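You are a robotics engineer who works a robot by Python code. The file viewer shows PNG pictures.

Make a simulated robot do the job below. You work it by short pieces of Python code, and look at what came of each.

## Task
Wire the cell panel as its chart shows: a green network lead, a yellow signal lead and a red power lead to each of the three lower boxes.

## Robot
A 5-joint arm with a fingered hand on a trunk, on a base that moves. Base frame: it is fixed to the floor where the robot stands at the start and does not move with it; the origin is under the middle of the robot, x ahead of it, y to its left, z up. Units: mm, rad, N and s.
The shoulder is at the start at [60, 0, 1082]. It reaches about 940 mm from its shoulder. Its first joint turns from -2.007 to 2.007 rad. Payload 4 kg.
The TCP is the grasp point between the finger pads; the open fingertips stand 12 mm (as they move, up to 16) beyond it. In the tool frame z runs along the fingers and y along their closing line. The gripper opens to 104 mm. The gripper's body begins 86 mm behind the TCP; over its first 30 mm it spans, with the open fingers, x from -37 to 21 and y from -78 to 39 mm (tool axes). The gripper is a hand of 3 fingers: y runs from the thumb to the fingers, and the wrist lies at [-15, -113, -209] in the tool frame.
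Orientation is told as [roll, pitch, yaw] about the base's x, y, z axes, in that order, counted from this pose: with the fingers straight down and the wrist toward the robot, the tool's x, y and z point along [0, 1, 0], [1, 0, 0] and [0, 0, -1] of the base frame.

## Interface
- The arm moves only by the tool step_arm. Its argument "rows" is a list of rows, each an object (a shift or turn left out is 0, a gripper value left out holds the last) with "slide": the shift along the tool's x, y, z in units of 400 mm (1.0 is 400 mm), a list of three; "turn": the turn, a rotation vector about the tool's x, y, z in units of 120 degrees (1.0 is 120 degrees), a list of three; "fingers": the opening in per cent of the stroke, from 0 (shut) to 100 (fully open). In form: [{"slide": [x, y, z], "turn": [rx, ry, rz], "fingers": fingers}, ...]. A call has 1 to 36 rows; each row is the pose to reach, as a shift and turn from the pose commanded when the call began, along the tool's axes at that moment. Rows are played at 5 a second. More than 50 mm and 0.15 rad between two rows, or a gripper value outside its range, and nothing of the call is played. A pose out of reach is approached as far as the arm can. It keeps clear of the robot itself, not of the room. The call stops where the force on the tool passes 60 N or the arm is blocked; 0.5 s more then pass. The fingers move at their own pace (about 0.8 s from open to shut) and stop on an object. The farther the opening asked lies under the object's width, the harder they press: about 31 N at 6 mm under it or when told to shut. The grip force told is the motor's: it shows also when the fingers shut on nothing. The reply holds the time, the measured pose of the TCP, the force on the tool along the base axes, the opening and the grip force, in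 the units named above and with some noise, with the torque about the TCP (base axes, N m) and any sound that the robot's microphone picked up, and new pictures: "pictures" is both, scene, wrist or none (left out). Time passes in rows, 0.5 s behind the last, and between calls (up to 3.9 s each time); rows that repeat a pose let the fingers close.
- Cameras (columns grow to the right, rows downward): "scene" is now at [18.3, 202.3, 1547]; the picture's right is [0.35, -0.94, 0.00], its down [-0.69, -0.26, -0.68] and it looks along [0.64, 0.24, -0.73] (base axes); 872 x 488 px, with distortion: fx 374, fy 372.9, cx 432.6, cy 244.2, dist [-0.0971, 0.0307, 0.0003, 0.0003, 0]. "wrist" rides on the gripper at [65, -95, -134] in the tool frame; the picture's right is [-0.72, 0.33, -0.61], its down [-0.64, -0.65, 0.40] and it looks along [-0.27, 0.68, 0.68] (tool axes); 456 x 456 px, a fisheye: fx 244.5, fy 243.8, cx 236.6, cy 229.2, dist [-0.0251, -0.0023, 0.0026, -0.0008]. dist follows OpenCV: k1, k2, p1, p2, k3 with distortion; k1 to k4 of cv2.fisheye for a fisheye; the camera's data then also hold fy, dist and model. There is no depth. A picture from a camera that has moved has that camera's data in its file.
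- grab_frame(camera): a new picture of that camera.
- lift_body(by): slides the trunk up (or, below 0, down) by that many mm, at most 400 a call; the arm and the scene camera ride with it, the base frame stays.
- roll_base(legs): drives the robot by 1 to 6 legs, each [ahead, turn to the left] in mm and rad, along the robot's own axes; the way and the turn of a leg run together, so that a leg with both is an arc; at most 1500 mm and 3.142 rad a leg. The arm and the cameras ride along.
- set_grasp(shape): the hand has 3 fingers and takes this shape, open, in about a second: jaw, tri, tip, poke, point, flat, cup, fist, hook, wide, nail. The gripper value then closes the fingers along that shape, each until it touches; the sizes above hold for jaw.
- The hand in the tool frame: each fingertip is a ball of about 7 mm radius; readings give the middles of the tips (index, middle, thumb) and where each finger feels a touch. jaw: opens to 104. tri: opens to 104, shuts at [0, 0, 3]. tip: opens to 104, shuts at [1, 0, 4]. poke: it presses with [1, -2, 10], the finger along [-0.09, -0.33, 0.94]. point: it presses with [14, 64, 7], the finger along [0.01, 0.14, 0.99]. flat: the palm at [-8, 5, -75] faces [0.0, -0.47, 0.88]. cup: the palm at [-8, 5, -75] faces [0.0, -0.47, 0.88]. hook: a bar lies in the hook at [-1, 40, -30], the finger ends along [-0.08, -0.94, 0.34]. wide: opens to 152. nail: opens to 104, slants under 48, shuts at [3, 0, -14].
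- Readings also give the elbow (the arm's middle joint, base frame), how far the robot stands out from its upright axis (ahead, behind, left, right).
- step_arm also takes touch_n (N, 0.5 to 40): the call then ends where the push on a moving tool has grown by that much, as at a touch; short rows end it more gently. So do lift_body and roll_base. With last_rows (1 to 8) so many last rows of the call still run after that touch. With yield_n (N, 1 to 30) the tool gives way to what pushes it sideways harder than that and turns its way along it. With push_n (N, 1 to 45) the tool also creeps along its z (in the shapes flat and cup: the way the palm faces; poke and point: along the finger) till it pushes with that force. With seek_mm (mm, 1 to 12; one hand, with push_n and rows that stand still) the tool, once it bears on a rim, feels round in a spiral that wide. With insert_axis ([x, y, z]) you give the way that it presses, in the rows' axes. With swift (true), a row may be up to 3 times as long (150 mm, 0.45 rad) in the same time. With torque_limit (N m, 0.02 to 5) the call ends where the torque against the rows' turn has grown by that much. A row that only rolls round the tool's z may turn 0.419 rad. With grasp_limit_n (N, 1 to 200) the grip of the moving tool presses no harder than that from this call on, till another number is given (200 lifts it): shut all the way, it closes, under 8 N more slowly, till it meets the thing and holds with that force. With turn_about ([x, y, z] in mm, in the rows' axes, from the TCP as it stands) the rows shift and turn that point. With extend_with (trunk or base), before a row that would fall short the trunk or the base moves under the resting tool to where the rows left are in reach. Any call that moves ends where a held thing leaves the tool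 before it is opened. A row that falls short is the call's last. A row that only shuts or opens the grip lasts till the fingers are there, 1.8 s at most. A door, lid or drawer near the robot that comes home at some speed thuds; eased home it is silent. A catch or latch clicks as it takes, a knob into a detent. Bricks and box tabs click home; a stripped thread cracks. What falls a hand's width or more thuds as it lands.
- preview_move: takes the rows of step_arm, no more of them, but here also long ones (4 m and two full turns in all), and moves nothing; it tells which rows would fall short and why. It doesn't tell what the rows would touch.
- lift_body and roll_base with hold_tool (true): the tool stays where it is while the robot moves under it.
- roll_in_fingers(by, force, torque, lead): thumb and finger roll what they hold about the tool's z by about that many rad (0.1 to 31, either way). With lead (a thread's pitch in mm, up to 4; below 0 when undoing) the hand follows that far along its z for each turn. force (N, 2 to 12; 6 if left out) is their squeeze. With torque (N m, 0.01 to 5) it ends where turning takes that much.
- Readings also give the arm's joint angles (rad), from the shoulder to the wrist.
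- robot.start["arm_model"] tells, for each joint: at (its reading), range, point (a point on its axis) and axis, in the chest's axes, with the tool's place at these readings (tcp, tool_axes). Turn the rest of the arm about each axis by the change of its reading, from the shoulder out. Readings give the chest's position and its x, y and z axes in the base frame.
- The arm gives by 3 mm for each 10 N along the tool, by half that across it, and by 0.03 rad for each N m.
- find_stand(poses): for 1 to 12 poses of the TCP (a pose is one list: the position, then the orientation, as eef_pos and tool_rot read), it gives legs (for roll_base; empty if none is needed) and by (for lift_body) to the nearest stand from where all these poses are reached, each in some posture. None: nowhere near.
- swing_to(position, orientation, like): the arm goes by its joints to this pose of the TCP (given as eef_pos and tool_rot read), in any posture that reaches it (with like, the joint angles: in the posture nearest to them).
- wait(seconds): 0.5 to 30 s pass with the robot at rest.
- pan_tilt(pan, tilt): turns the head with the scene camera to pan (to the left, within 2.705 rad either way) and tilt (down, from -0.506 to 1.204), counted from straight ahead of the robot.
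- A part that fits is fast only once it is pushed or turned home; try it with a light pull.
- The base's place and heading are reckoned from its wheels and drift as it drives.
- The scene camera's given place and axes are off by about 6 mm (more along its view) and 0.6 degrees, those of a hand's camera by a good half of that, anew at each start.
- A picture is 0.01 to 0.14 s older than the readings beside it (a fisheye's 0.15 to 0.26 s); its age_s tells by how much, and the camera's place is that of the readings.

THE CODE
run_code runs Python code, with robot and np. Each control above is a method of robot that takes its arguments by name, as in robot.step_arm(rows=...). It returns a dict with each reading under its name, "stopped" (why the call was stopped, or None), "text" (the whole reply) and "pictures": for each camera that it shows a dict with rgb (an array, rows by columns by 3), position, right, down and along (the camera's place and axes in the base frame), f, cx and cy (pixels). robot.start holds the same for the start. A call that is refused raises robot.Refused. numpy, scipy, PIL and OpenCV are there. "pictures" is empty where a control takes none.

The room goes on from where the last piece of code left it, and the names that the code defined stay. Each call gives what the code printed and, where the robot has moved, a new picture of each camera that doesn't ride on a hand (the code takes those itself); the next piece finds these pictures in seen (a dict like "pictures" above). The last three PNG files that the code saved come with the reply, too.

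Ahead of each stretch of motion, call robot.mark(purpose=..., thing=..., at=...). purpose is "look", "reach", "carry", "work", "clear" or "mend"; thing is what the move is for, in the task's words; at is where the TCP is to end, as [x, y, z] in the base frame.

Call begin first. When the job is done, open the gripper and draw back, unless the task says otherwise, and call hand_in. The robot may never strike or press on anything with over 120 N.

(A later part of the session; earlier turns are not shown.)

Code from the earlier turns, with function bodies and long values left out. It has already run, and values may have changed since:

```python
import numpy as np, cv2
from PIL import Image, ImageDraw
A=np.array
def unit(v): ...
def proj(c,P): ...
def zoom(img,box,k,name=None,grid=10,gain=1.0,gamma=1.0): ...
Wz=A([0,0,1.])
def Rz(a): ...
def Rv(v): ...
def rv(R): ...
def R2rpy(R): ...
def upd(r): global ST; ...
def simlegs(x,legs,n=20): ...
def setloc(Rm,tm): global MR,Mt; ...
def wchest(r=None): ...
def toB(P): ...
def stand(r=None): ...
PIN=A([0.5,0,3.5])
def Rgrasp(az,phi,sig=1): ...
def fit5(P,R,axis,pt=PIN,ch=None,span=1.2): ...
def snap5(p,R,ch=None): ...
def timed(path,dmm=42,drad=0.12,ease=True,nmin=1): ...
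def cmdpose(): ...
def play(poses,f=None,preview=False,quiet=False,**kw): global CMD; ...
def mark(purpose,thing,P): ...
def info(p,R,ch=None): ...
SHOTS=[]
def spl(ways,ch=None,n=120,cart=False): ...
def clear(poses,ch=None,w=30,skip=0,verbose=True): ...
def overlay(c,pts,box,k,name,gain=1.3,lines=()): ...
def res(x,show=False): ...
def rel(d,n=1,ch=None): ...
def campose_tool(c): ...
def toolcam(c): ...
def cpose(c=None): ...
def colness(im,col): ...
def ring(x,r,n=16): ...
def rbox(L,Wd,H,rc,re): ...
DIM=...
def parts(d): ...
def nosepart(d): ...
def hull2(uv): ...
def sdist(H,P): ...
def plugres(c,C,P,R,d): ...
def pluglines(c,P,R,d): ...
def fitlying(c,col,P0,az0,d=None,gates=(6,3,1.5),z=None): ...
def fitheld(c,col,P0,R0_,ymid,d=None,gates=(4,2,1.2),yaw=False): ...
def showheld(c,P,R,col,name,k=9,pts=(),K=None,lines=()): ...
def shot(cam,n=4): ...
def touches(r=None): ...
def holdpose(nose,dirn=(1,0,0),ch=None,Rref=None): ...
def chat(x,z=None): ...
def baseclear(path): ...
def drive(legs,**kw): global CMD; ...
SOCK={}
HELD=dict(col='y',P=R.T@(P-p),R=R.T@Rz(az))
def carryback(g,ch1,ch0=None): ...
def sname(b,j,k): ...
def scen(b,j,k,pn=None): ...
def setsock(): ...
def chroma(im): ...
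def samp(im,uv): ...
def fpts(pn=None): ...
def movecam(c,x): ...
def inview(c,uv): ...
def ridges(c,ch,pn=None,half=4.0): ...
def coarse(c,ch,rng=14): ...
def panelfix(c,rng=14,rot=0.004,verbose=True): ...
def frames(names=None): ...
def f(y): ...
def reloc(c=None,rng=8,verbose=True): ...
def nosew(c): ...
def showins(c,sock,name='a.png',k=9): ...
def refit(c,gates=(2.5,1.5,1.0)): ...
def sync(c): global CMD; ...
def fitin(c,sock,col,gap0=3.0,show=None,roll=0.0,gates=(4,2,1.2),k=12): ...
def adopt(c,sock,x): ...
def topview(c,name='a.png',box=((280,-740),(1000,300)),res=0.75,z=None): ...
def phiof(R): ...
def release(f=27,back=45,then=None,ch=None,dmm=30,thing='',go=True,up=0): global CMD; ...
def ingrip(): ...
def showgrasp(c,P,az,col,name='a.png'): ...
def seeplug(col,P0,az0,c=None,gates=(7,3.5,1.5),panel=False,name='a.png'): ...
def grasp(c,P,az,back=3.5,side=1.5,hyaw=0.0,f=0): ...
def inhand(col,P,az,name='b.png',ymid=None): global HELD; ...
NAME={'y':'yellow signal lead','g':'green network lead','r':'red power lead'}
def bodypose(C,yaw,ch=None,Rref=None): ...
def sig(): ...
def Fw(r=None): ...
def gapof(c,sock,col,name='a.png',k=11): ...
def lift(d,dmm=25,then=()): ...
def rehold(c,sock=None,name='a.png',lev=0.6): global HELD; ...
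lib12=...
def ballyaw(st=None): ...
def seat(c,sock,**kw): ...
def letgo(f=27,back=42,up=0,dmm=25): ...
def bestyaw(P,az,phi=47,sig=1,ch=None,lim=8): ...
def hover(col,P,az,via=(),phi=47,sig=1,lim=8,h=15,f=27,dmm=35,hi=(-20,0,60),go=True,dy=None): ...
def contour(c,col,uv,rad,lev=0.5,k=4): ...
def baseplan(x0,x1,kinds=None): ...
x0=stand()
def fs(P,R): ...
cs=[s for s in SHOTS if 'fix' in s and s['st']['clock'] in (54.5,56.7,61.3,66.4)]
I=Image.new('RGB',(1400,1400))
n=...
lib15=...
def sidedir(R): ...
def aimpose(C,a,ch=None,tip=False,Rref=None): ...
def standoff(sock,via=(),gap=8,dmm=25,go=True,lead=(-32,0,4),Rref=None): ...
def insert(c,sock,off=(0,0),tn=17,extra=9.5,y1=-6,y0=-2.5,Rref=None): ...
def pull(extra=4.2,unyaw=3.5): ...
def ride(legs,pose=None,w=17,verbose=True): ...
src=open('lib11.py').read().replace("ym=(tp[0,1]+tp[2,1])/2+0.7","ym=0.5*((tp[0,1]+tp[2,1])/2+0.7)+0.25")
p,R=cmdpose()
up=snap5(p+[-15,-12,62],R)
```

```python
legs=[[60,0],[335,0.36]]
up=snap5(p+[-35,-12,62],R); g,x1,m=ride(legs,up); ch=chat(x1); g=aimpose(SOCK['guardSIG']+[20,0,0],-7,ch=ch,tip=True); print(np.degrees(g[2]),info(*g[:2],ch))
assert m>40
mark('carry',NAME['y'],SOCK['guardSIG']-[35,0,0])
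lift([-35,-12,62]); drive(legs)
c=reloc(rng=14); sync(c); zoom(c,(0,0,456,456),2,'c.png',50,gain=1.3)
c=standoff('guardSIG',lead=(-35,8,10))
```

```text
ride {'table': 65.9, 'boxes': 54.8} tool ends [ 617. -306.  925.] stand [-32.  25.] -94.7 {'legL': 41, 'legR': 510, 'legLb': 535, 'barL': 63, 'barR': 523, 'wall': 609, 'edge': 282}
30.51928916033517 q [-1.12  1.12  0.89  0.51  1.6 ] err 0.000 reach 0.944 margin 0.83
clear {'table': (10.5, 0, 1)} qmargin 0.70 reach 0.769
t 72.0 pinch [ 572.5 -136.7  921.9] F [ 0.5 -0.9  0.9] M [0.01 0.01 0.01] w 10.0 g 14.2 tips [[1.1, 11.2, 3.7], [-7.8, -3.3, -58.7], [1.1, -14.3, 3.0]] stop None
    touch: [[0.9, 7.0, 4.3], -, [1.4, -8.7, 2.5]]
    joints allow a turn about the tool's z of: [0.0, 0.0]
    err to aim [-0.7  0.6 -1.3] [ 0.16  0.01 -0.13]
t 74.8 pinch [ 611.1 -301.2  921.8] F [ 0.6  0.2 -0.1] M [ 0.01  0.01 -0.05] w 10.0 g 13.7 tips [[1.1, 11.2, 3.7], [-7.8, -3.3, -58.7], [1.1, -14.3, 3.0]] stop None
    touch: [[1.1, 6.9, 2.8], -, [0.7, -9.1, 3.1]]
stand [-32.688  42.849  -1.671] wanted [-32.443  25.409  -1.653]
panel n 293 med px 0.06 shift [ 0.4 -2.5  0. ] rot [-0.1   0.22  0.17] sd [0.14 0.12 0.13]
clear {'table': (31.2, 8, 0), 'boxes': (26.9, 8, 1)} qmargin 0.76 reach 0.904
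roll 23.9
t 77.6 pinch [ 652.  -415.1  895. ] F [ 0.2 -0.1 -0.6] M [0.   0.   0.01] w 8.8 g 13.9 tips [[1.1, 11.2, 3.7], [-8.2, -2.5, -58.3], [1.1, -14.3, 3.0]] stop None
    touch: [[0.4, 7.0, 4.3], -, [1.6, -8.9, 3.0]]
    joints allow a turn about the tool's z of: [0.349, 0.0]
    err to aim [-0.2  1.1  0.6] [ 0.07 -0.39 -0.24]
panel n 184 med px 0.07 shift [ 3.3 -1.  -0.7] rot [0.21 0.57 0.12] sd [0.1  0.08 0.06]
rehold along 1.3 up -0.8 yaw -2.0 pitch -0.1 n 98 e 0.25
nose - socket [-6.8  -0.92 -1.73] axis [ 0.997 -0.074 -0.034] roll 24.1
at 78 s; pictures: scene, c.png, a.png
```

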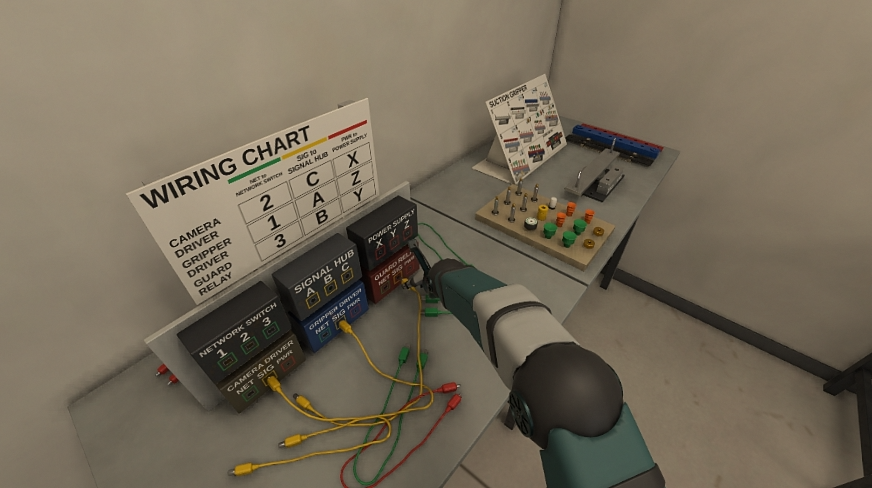

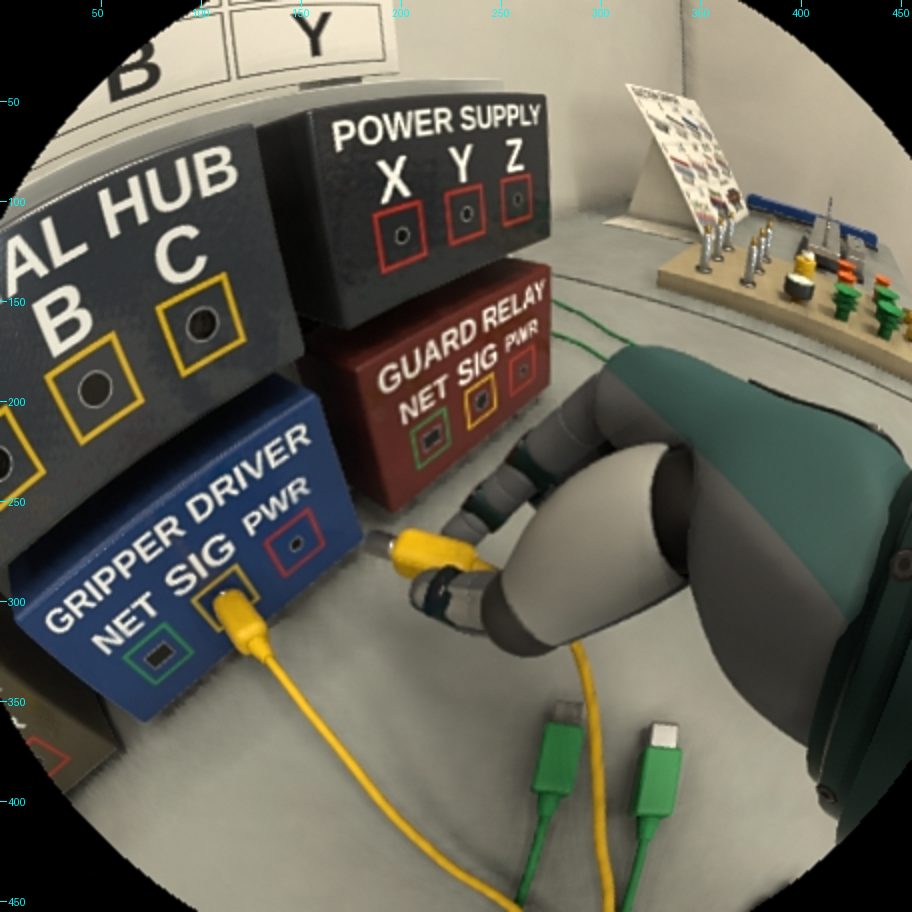

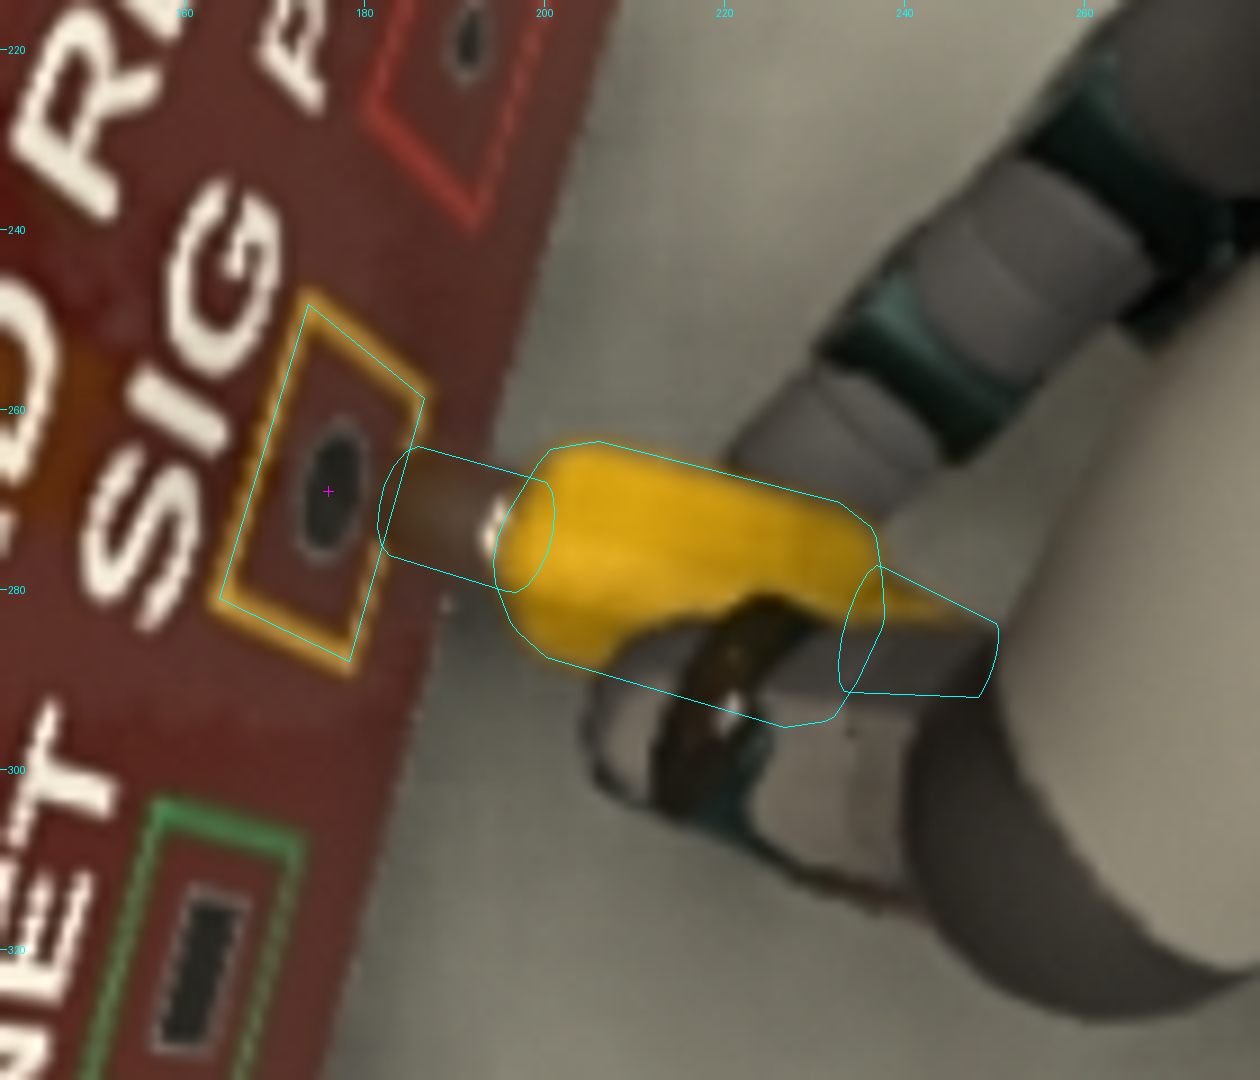

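```python
ok,c=seat(c,'guardSIG',y1=-8)
s9=shot('scene'); topview(s9,'a.png',((250,-700),(800,300)),0.7)
```

```text
y1 -8
clear {'table': (31.9, 7, 8), 'boxes': (20.5, 7, 3)} qmargin 0.84 reach 0.929
t 80.0 pinch [ 664.4 -417.5  892.8] F [-1.2 -0.2 -1.4] M [ 0.01  0.06 -0.01] w 8.5 g 31.3 tips [[1.1, 11.2, 3.7], [-7.5, -0.4, -59.1], [-2.9, -13.2, 2.2]] stop stopped in row 10: the force on the tool changed by as much as was asked; the commanded pose now lies on the row's line, as far along as the tool got
    touch: [[0.7, 8.4, 3.8], -, [-0.5, -7.0, 2.3]]
    joints allow a turn about the tool's z of: [0.349, 0.0]
    stopped in row 10: the force on the tool changed by as much as was asked; the commanded pose now lies on the row's line, as far along as the tool got
    err to aim [-15.6  -2.3  -2.5] [-3.04 -1.11  1.8 ]
panel n 181 med px 0.07 shift [ 1.2  0.6 -1.1] rot [0.13 0.36 0.08] sd [0.08 0.07 0.05]
guardSIG gap 10.27 yaw -0.7 n 99
at 80 s; pictures: scene, b.png, a.png
```

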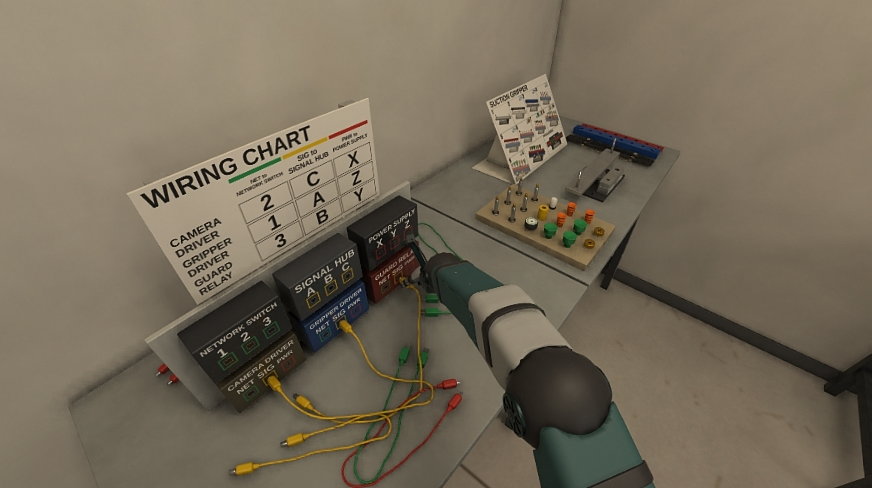

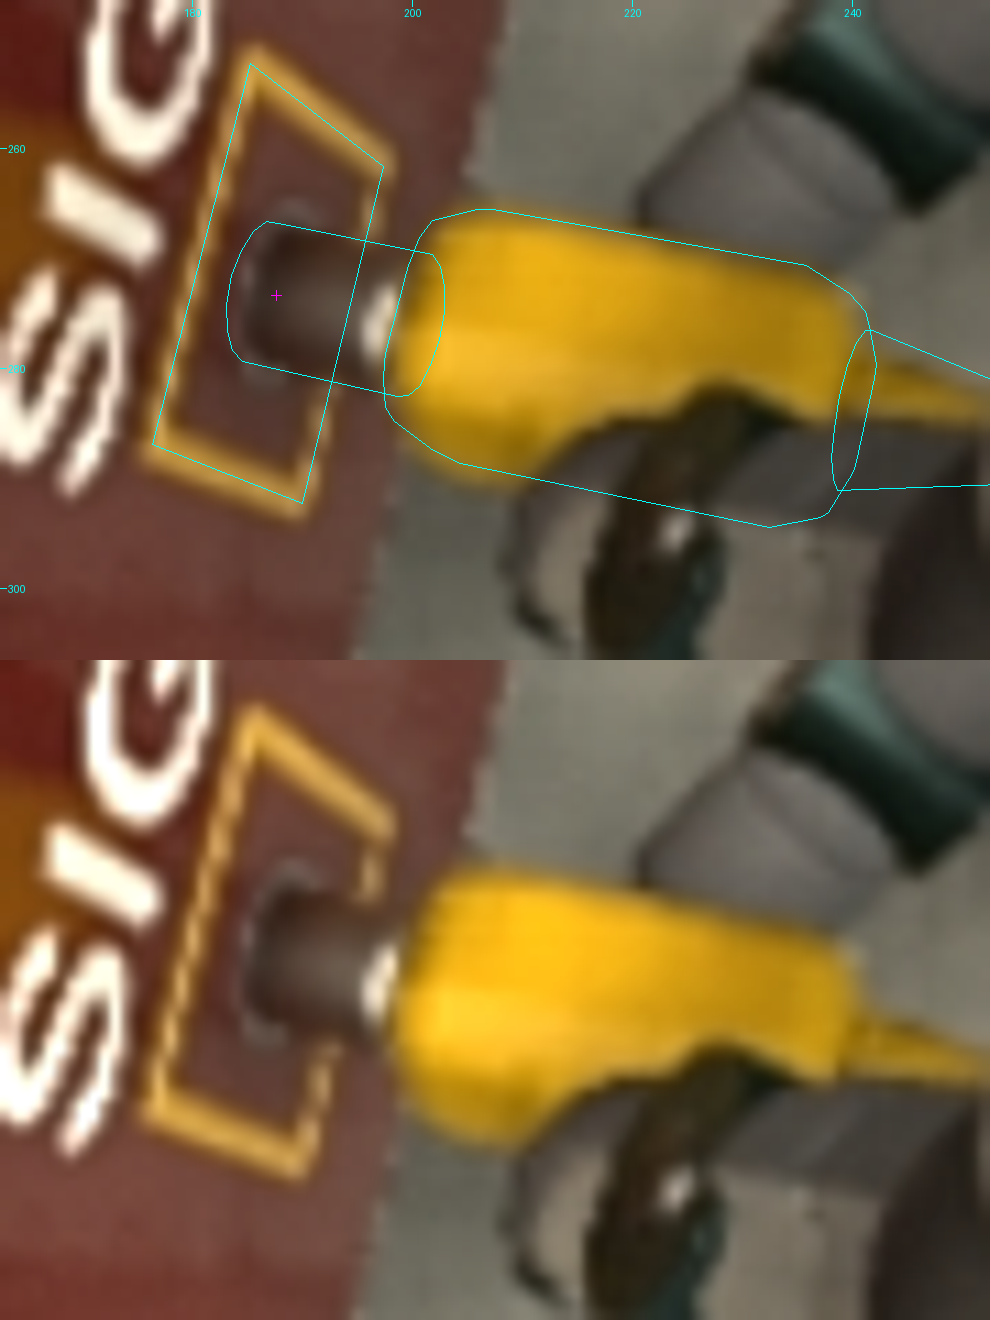

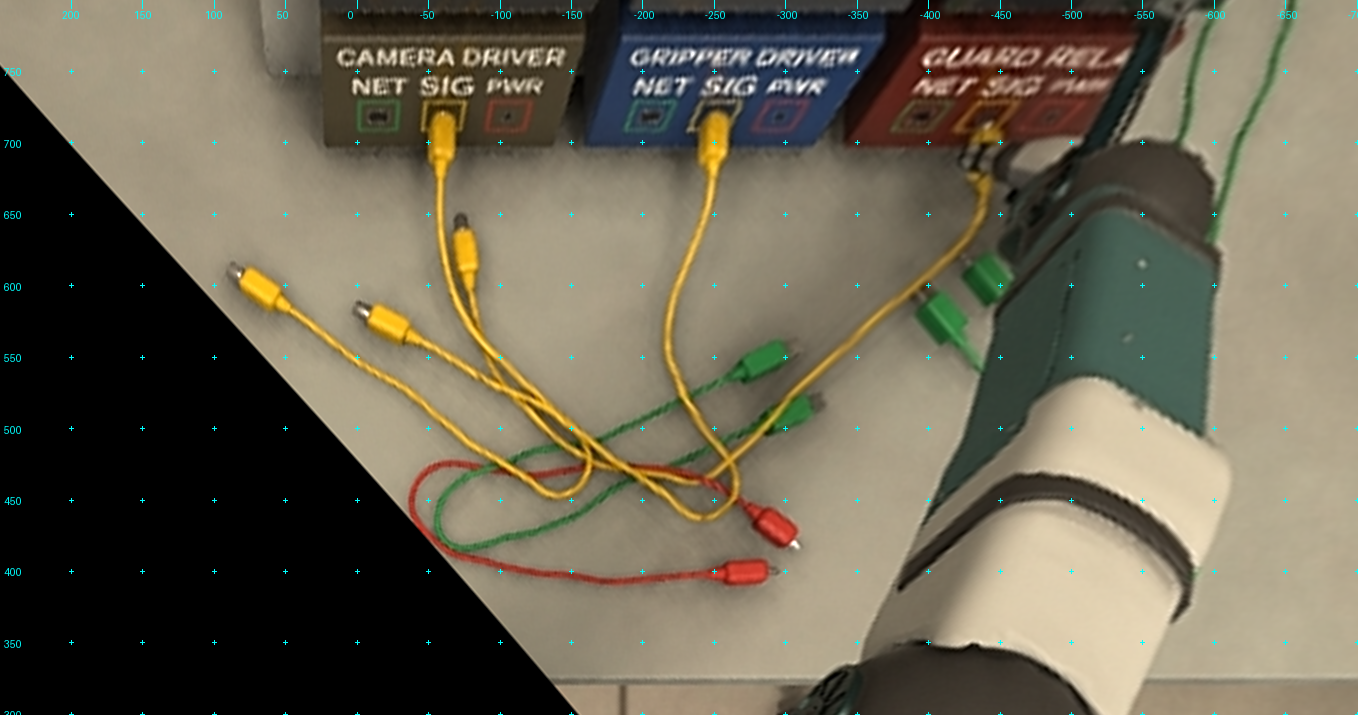

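```python
c=reloc(); Hs=dict(HELD); print('before',Hs)
showins(c,'guardSIG','c.png'); rehold(c,'guardSIG'); print(HELD)
p,R=c['tool']; print('pinch',p+R@PIN,'tips',[(p+R@A(t)).round(1) for t in ST['fingertips']],'touch',[None if t is None else (p+R@A(t)).round(1) for t in ST['touch']],SOCK['guardSIG'])
print('view',unit(SOCK['guardSIG']-c['fix']['position']))
cP=SHOTS[-4]; print(cP['st']['clock'])
I=Image.new('RGB',(1400,1400)); I.paste(zoom(cP,(160,245,260,295),14,None,10,gain=2.2,gamma=.8),(0,0)); I.paste(zoom(c,(160,245,260,295),14,None,10,gain=2.2,gamma=.8),(0,700)); I.save('b.png')
```

```text
panel n 181 med px 0.08 shift [ 1.  -0.4  0.3] rot [ 0.13  0.36 -0.  ] sd [0.08 0.07 0.05]
before {'col': 'y', 'P': array([ 3.562, -0.171,  8.304]), 'R': array([[ 0.693,  0.031,  0.72 ],
       [ 0.039, -0.999,  0.006],
       [ 0.72 ,  0.024, -0.694]])}
nose - socket [ 4.69 -2.52 -4.07] axis [ 0.995 -0.09  -0.048] roll 25.8
rehold along -2.0 up -0.9 yaw 3.2 pitch -0.1 n 105 e 0.29
nose - socket [ 2.78 -0.9  -4.21] axis [ 0.999 -0.041 -0.022] roll 25.9
{'col': 'y', 'P': array([1.536, 0.023, 7.468]), 'R': array([[ 0.695, -0.007,  0.719],
       [-0.017, -1.   ,  0.006],
       [ 0.719, -0.016, -0.695]])}
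pinch [ 663.744 -416.972  892.21 ] tips [array([ 663.6, -427.2,  887.6]), array([ 613.4, -430.1,  927.9]), array([ 661.3, -404.2,  896.6])] touch [array([ 663.6, -424.5,  888.5]), None, array([ 662.6, -410.6,  895.4])] [ 691.  -416.5  893.9]
view [ 0.415 -0.127 -0.901]
77.6
at 80 s; pictures: c.png, a.png, b.png
```

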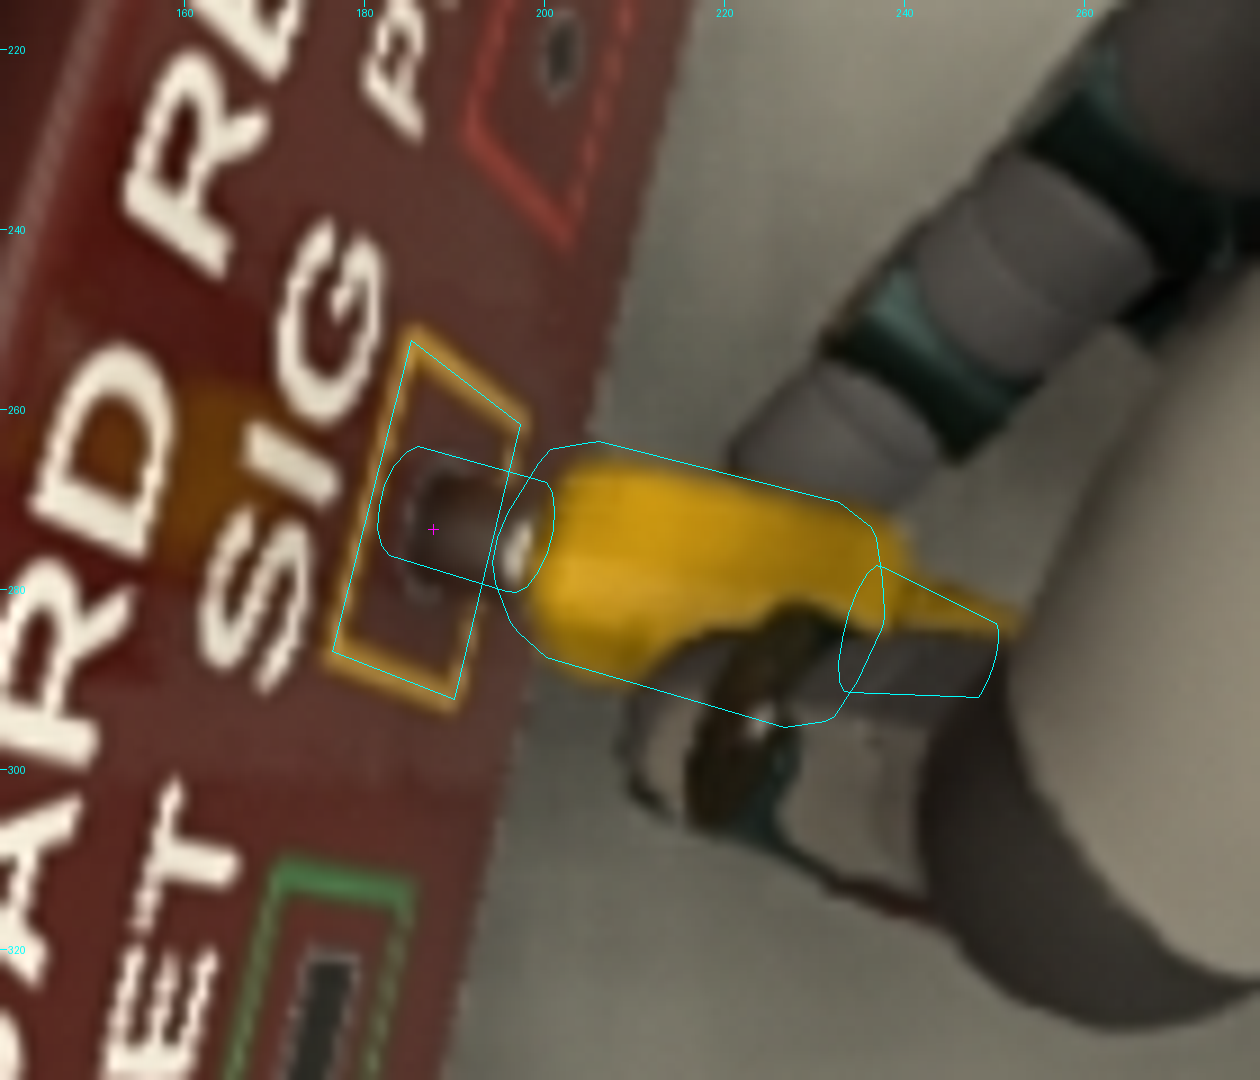

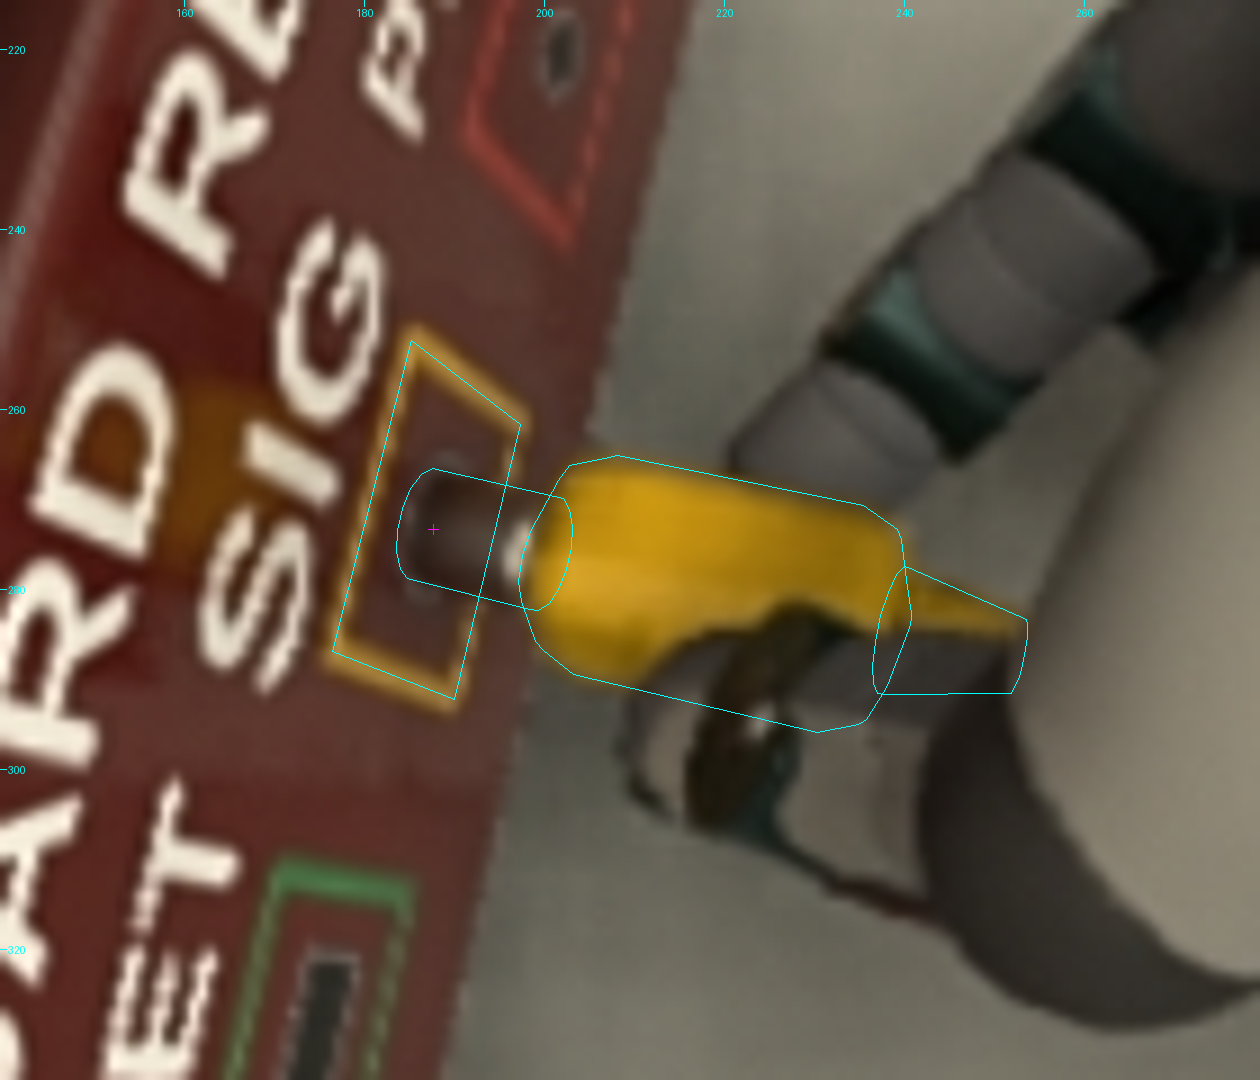

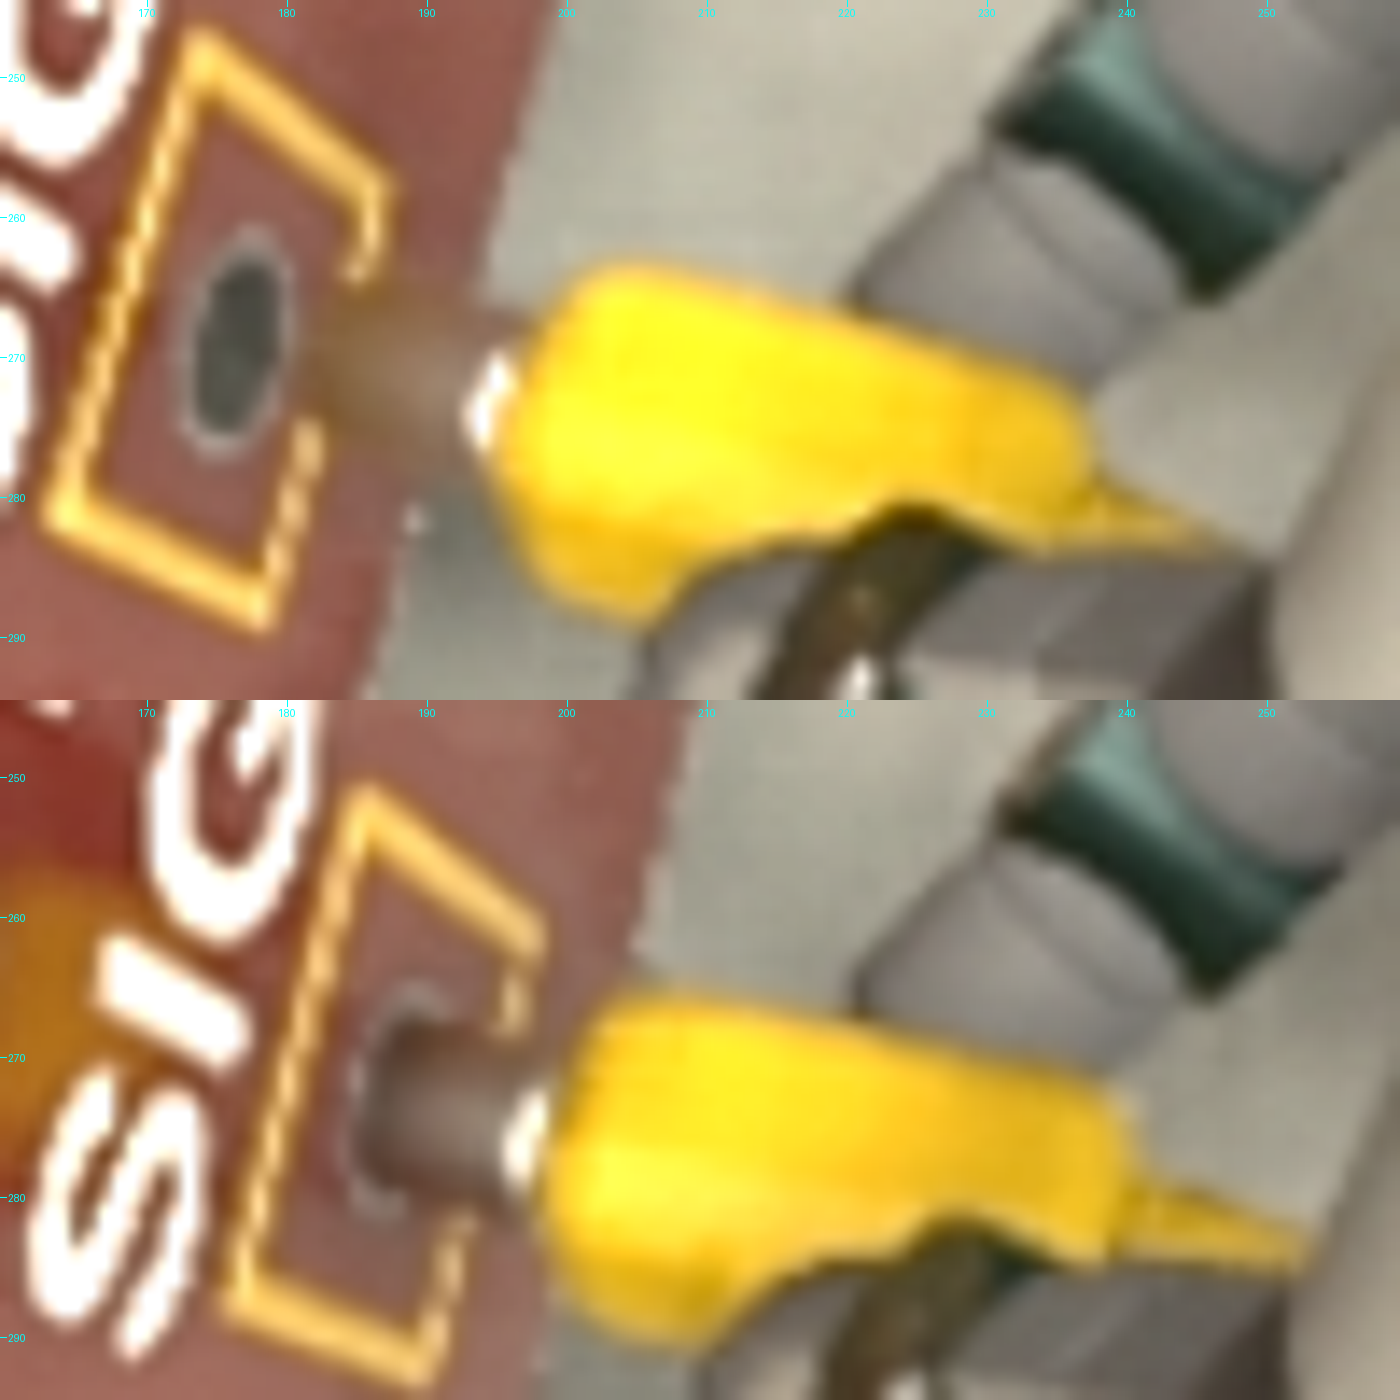

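```python
lib16=r'''
def enter(c,sock,off=(0,0),y0=-2.0,depth=4.5,tn=3.0,Rref=None,start=None):
    """slide the nose into the mouth with a light guard"""
    sync(c); S=SOCK[sock]; n0=nosew(c)[0][0]-S[0]
    ds=([min(n0+3,-4)] if start is None else list(start))+[-2.2,-0.7,0.7,2,3.3,depth]
    poses=[aimpose(S+[x,off[0],off[1]],y0,tip=True,Rref=Rref)[:2] for x in ds]
    mark('work',NAME[HELD['col']],poses[-1][0]); r=play(poses,touch_n=tn)
    c=reloc(); return (not r['stopped']) and Fw()[0]>-2.5,c
def home(c,sock,off=(0,0),tn=18,extra=10,y1=-6,y0=-2.0,Rref=None,depth=4.5):
    d=DIM[HELD['col']]; S=SOCK[sock]; r_=d['L']/2+d['nl']; sd=sidedir(c['tool'][1]); sync(c)
    arm=unit((S-wchest()[0])*[1,1,0]); give=-arm[1]*arm[0]*2; n0=nosew(c)[0][0]-S[0]; poses=[]
    for x in np.arange(n0+1.7,d['nl']+extra+.1,1.7):
        t=np.clip((x-4)/(d['nl']+2-4),0,1)
        poses.append(aimpose(S+[x-r_,off[0]+1.2*t*give,off[1]+.5*t]+sd*0.5,y0+(y1-y0)*t,Rref=Rref)[:2])
    b,qm,rm=clear(poses[:4],w=17,skip=2); assert qm>0.01 and rm<0.995
    r=play(poses,touch_n=tn)
    ok='snap' in r['text'] or 'click' in r['text']
    if ok: pull(unyaw=3.5 if y1!=y0 else 0)
    c=reloc(); gapof(c,sock,HELD['col'],'b.png'); return ok,c
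def adopt2(c,N):
    """held pose from a known nose tip N (world) and the fingertips"""
    global HELD
    d=DIM[HELD['col']]; p,R=c['tool']; nt=R.T@(N-p); tp=A(c['st']['fingertips']); m=(tp[0]+tp[2])/2+[0,.7,0]
    a=m-HELD['R'][:,2]*(10-d['H']/2-.2); ex=unit(nt-a); ey=unit(np.cross(HELD['R'][:,2],ex)); Rn=np.stack([ex,ey,np.cross(ex,ey)],1)
    print('adopt: turned',np.degrees(HELD['R'].T@rv(Rn@HELD['R'].T)).round(1)); HELD=dict(col=HELD['col'],P=nt-ex*(d['L']/2+d['nl']),R=Rn)
'''
exec(lib16); open('lib16.py','w').write(lib16)
adopt2(c,SOCK['guardSIG']+[0,0.2,-1.1]); showins(c,'guardSIG','c.png')
mark('mend',NAME['y'],c['tool'][0])
inn,c=enter(c,'guardSIG',start=[-2.0,-2.5],y0=0.0)
print(inn); showins(c,'guardSIG'); gapof(c,'guardSIG','y','b.png')
```

```text
adopt: turned [ 0.2 -5.1  3.6]
nose - socket [ 0.   0.2 -1.1] axis [ 0.996 -0.023  0.086] roll 26.1
t 81.3 pinch [ 661.7 -417.8  894.7] F [ 0.8 -0.7  0.3] M [-0.02 -0.02 -0.02] w 9.0 g 26.1 tips [[1.1, 11.2, 3.7], [-8.1, -2.1, -58.4], [-4.6, -12.7, 2.3]] stop stopped in row 3: the force on the tool changed by as much as was asked; the commanded pose now lies on the row's line, as far along as the tool got
    touch: [[0.1, 7.0, 4.1], -, [-3.9, -7.7, 2.1]]
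    joints allow a turn about the tool's z of: [0.349, 0.0]
    stopped in row 3: the force on the tool changed by as much as was asked; the commanded pose now lies on the row's line, as far along as the tool got
    err to aim [-6.6  0.1 -1. ] [-0.45 -0.6  -0.04]
panel n 164 med px 0.07 shift [ 0.8 -0.6  1.8] rot [-0.03  0.35 -0.05] sd [0.08 0.07 0.05]
False
nose - socket [-2.6  -1.3   0.56] axis [ 1.    -0.002  0.004] roll 27.5
guardSIG gap 11.20 yaw 0.1 n 50
at 82 s; pictures: scene, c.png, a.png, b.png
```

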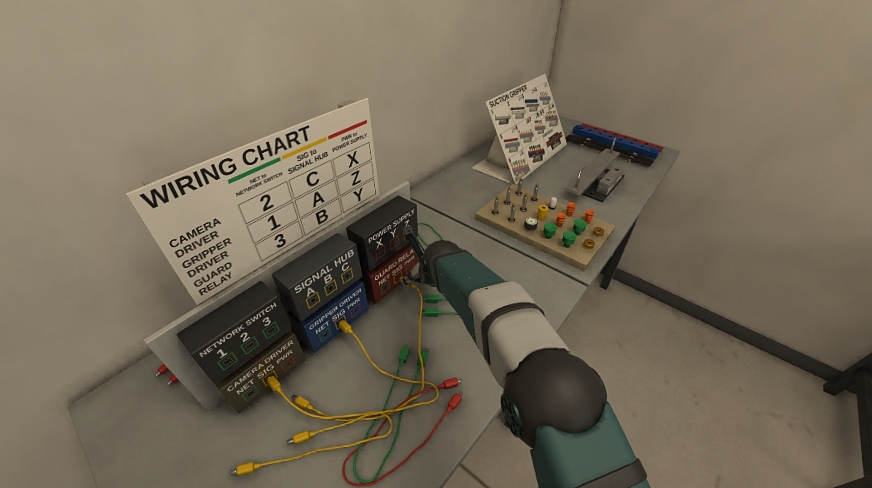

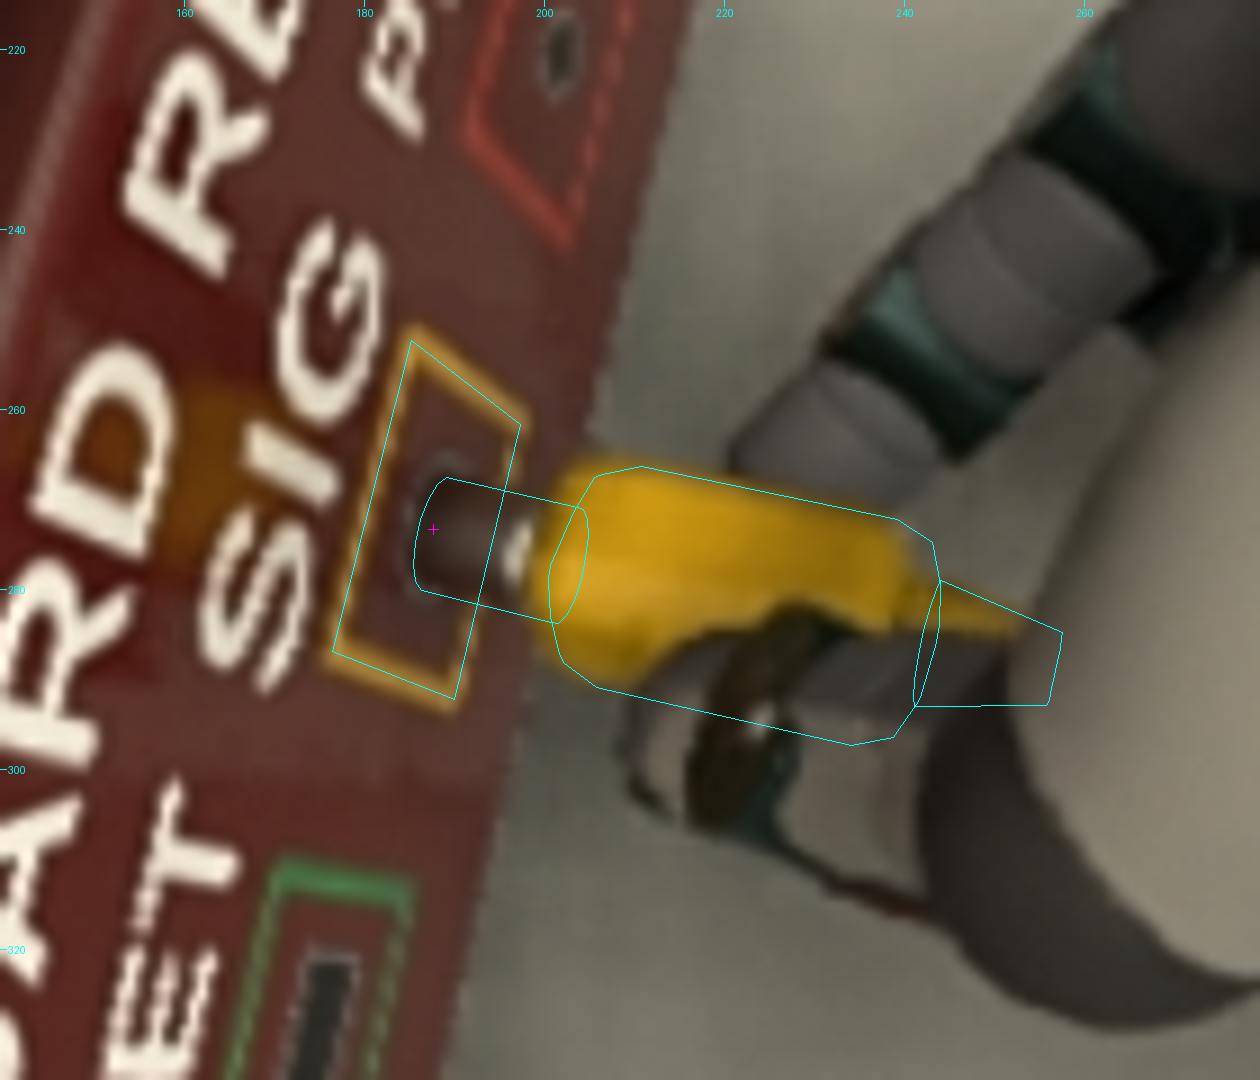

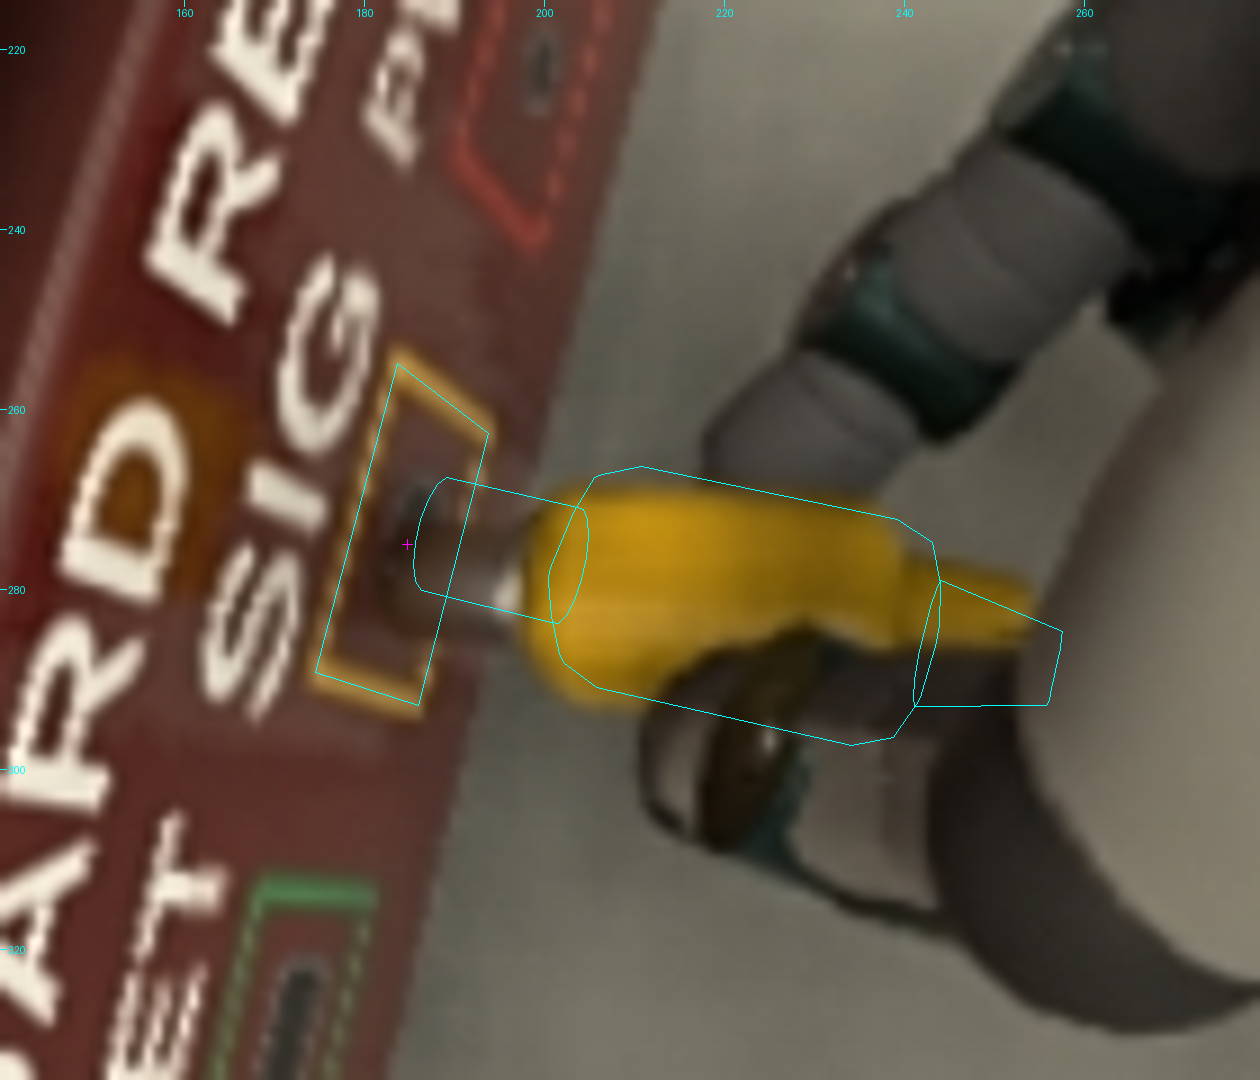

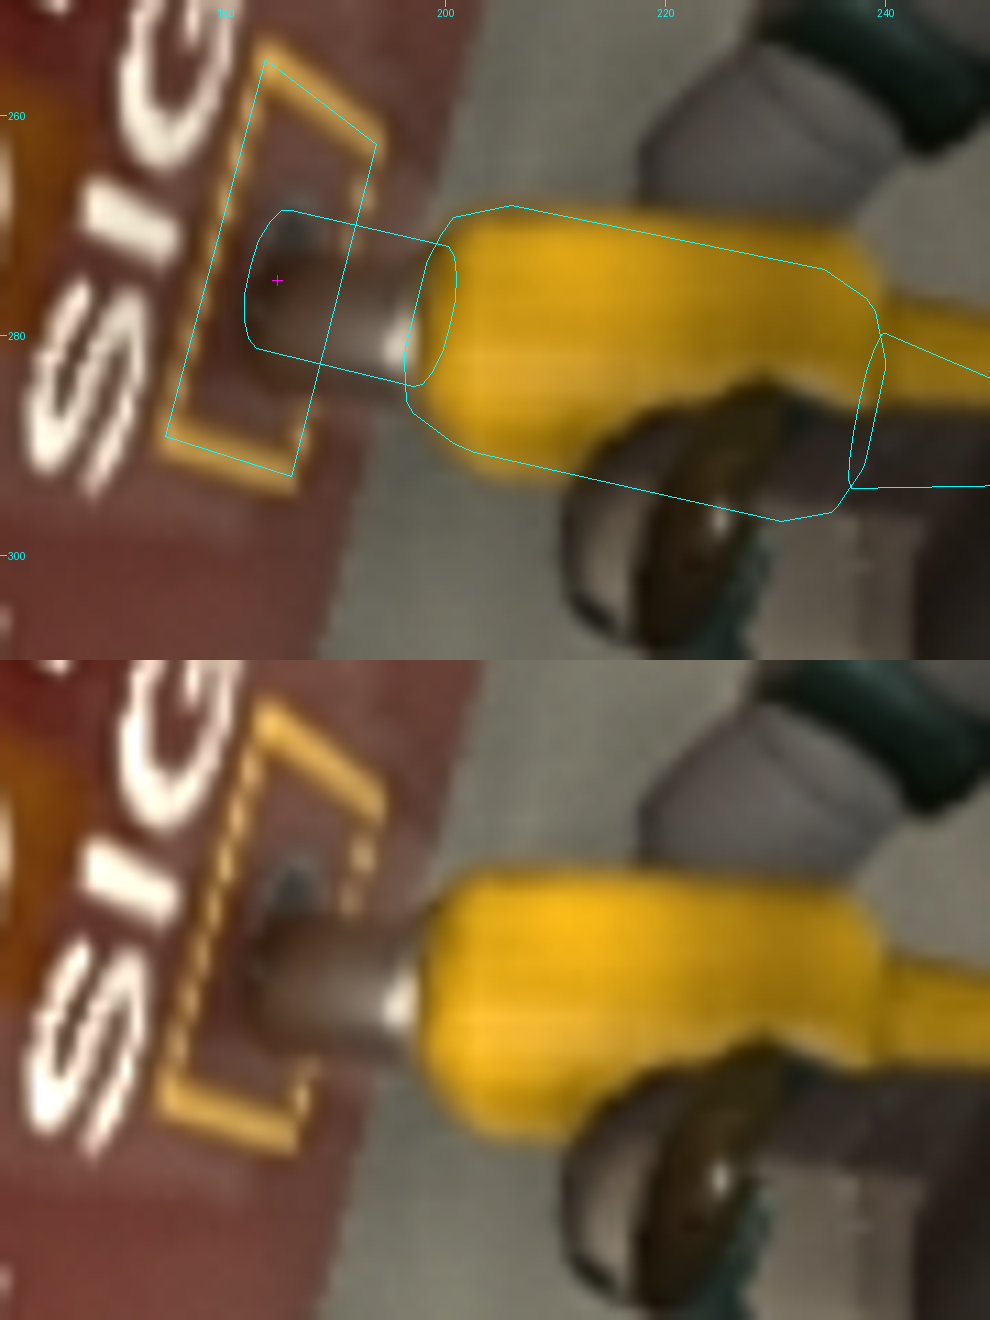

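```python
lib17=r'''
def _prep(c,k=4):
    g=np.asarray(c['rgb'],np.float32)[225:335,185:285]; g=np.log(g[...,2]*.6+g[...,1]*.2+g[...,0]*.0+12)
    g=cv2.resize(g,None,fx=k,fy=k,interpolation=cv2.INTER_CUBIC); return g-cv2.GaussianBlur(g,(0,0),3.0*k)
def tiptrack(ref,c,k=4):
    """pixel shifts of index and thumb tips between two wrist pictures"""
    a,b=_prep(ref),_prep(c); tc=toolcam(ref); out=[]
    for i,(dx0,dy0,dx1,dy1) in ((0,(-1,-19,17,-3)),(2,(-8,-7,13,11))):
        u=proj(tc,A(ref['st']['fingertips'][i]))-[185,225]
        x0,y0,x1,y1=[int(round(v*k)) for v in (u[0]+dx0,u[1]+dy0,u[0]+dx1,u[1]+dy1)]; m=8*k
        res=cv2.matchTemplate(b[y0-m:y1+m,x0-m:x1+m],a[y0:y1,x0:x1],cv2.TM_CCOEFF_NORMED)
        j,i_=np.unravel_index(res.argmax(),res.shape); out.append(((i_-m)/k,(j-m)/k,res.max()))
    return A(out)
'''
exec(lib17); open('lib17.py','w').write(lib17)
Wsh=[s for s in SHOTS if s['model']=='fisheye']
def byt(t): return [s for s in Wsh if abs(s['st']['clock']-t)<.06][-1]
c=reloc(); Wsh.append(c)
for tr,ts in ((28.9,(32.4,34.1,36.5,38.6,40.7,42.0,42.9,43.8)),(51.3,(54.5,56.7,61.3)),(70.3,(74.8,77.6,80.0,81.3))):
    ref=byt(tr); tc=toolcam(ref); t0=A(ref['st']['fingertips'])
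    for t in ts:
        s=byt(t); t1=A(s['st']['fingertips']); print(tr,t,'track',tiptrack(ref,s).round(2).ravel(),'readings',(proj(tc,t1)-proj(tc,t0))[[0,2]].round(1).ravel())
I=Image.new('RGB',(1400,1400))
for i,t in enumerate((70.3,74.8,77.6,81.3)): I.paste(zoom(byt(t),(175,235,275,335),7,None,10,gain=1.8,gamma=.8),((i%2)*700,(i//2)*700))
I.save('a.png')
```

```text
panel n 164 med px 0.07 shift [1.  0.1 0.2] rot [-0.03  0.35  0.  ] sd [0.08 0.07 0.05]
28.9 32.4 track [ 0.    0.    0.98 -0.25 -0.25  0.93] readings [ 0.   0.  -0.4  0.7]
28.9 34.1 track [ 0.    0.    0.98 -0.25 -0.25  0.92] readings [ 0.   0.  -0.4  0.7]
28.9 36.5 track [-0.25 -0.5   0.95  1.25 -2.    0.91] readings [-0.1  0.4  2.9 -1.1]
28.9 38.6 track [ 0.   -0.75  0.95  3.25 -1.25  0.82] readings [ 0.5 -0.6  5.1 -1.1]
28.9 40.7 track [ 0.   -1.    0.95  6.5  -0.25  0.73] readings [ 0.5 -0.6  6.2  0.3]
28.9 42.0 track [-0.25 -1.    0.96  4.75 -0.75  0.75] readings [ 0.5 -0.6  5.8 -0.1]
28.9 42.9 track [ 0.25 -0.5   0.95  2.75 -1.75  0.81] readings [ 2.6 -0.1  2.6 -1.2]
28.9 43.8 track [ 0.   -0.5   0.95  1.5  -2.5   0.86] readings [ 2.6 -0.1  1.2 -1.8]
51.3 54.5 track [ 0.    0.    0.99  0.   -0.25  0.93] readings [ 0.   0.  -2.  -0.9]
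51.3 56.7 track [ 0.    0.    0.98 -0.25 -3.    0.88] readings [ 0.   0.  -2.2 -2.8]
51.3 61.3 track [ 0.25 -0.5   0.96  0.25 -3.    0.87] readings [ 0.   0.  -2.  -3.3]
70.3 74.8 track [-0.5  -0.25  0.93  0.    0.    0.88] readings [0. 0. 0. 0.]
70.3 77.6 track [-0.25  0.    0.89  0.   -0.5   0.77] readings [0. 0. 0. 0.]
70.3 80.0 track [-0.25 -0.5   0.86  3.75  0.5   0.69] readings [0.  0.  5.7 1.7]
70.3 81.3 track [-2.75 -1.75  0.87  4.75  2.75  0.56] readings [0.  0.  7.7 2.5]
at 82 s; pictures: a.png
```

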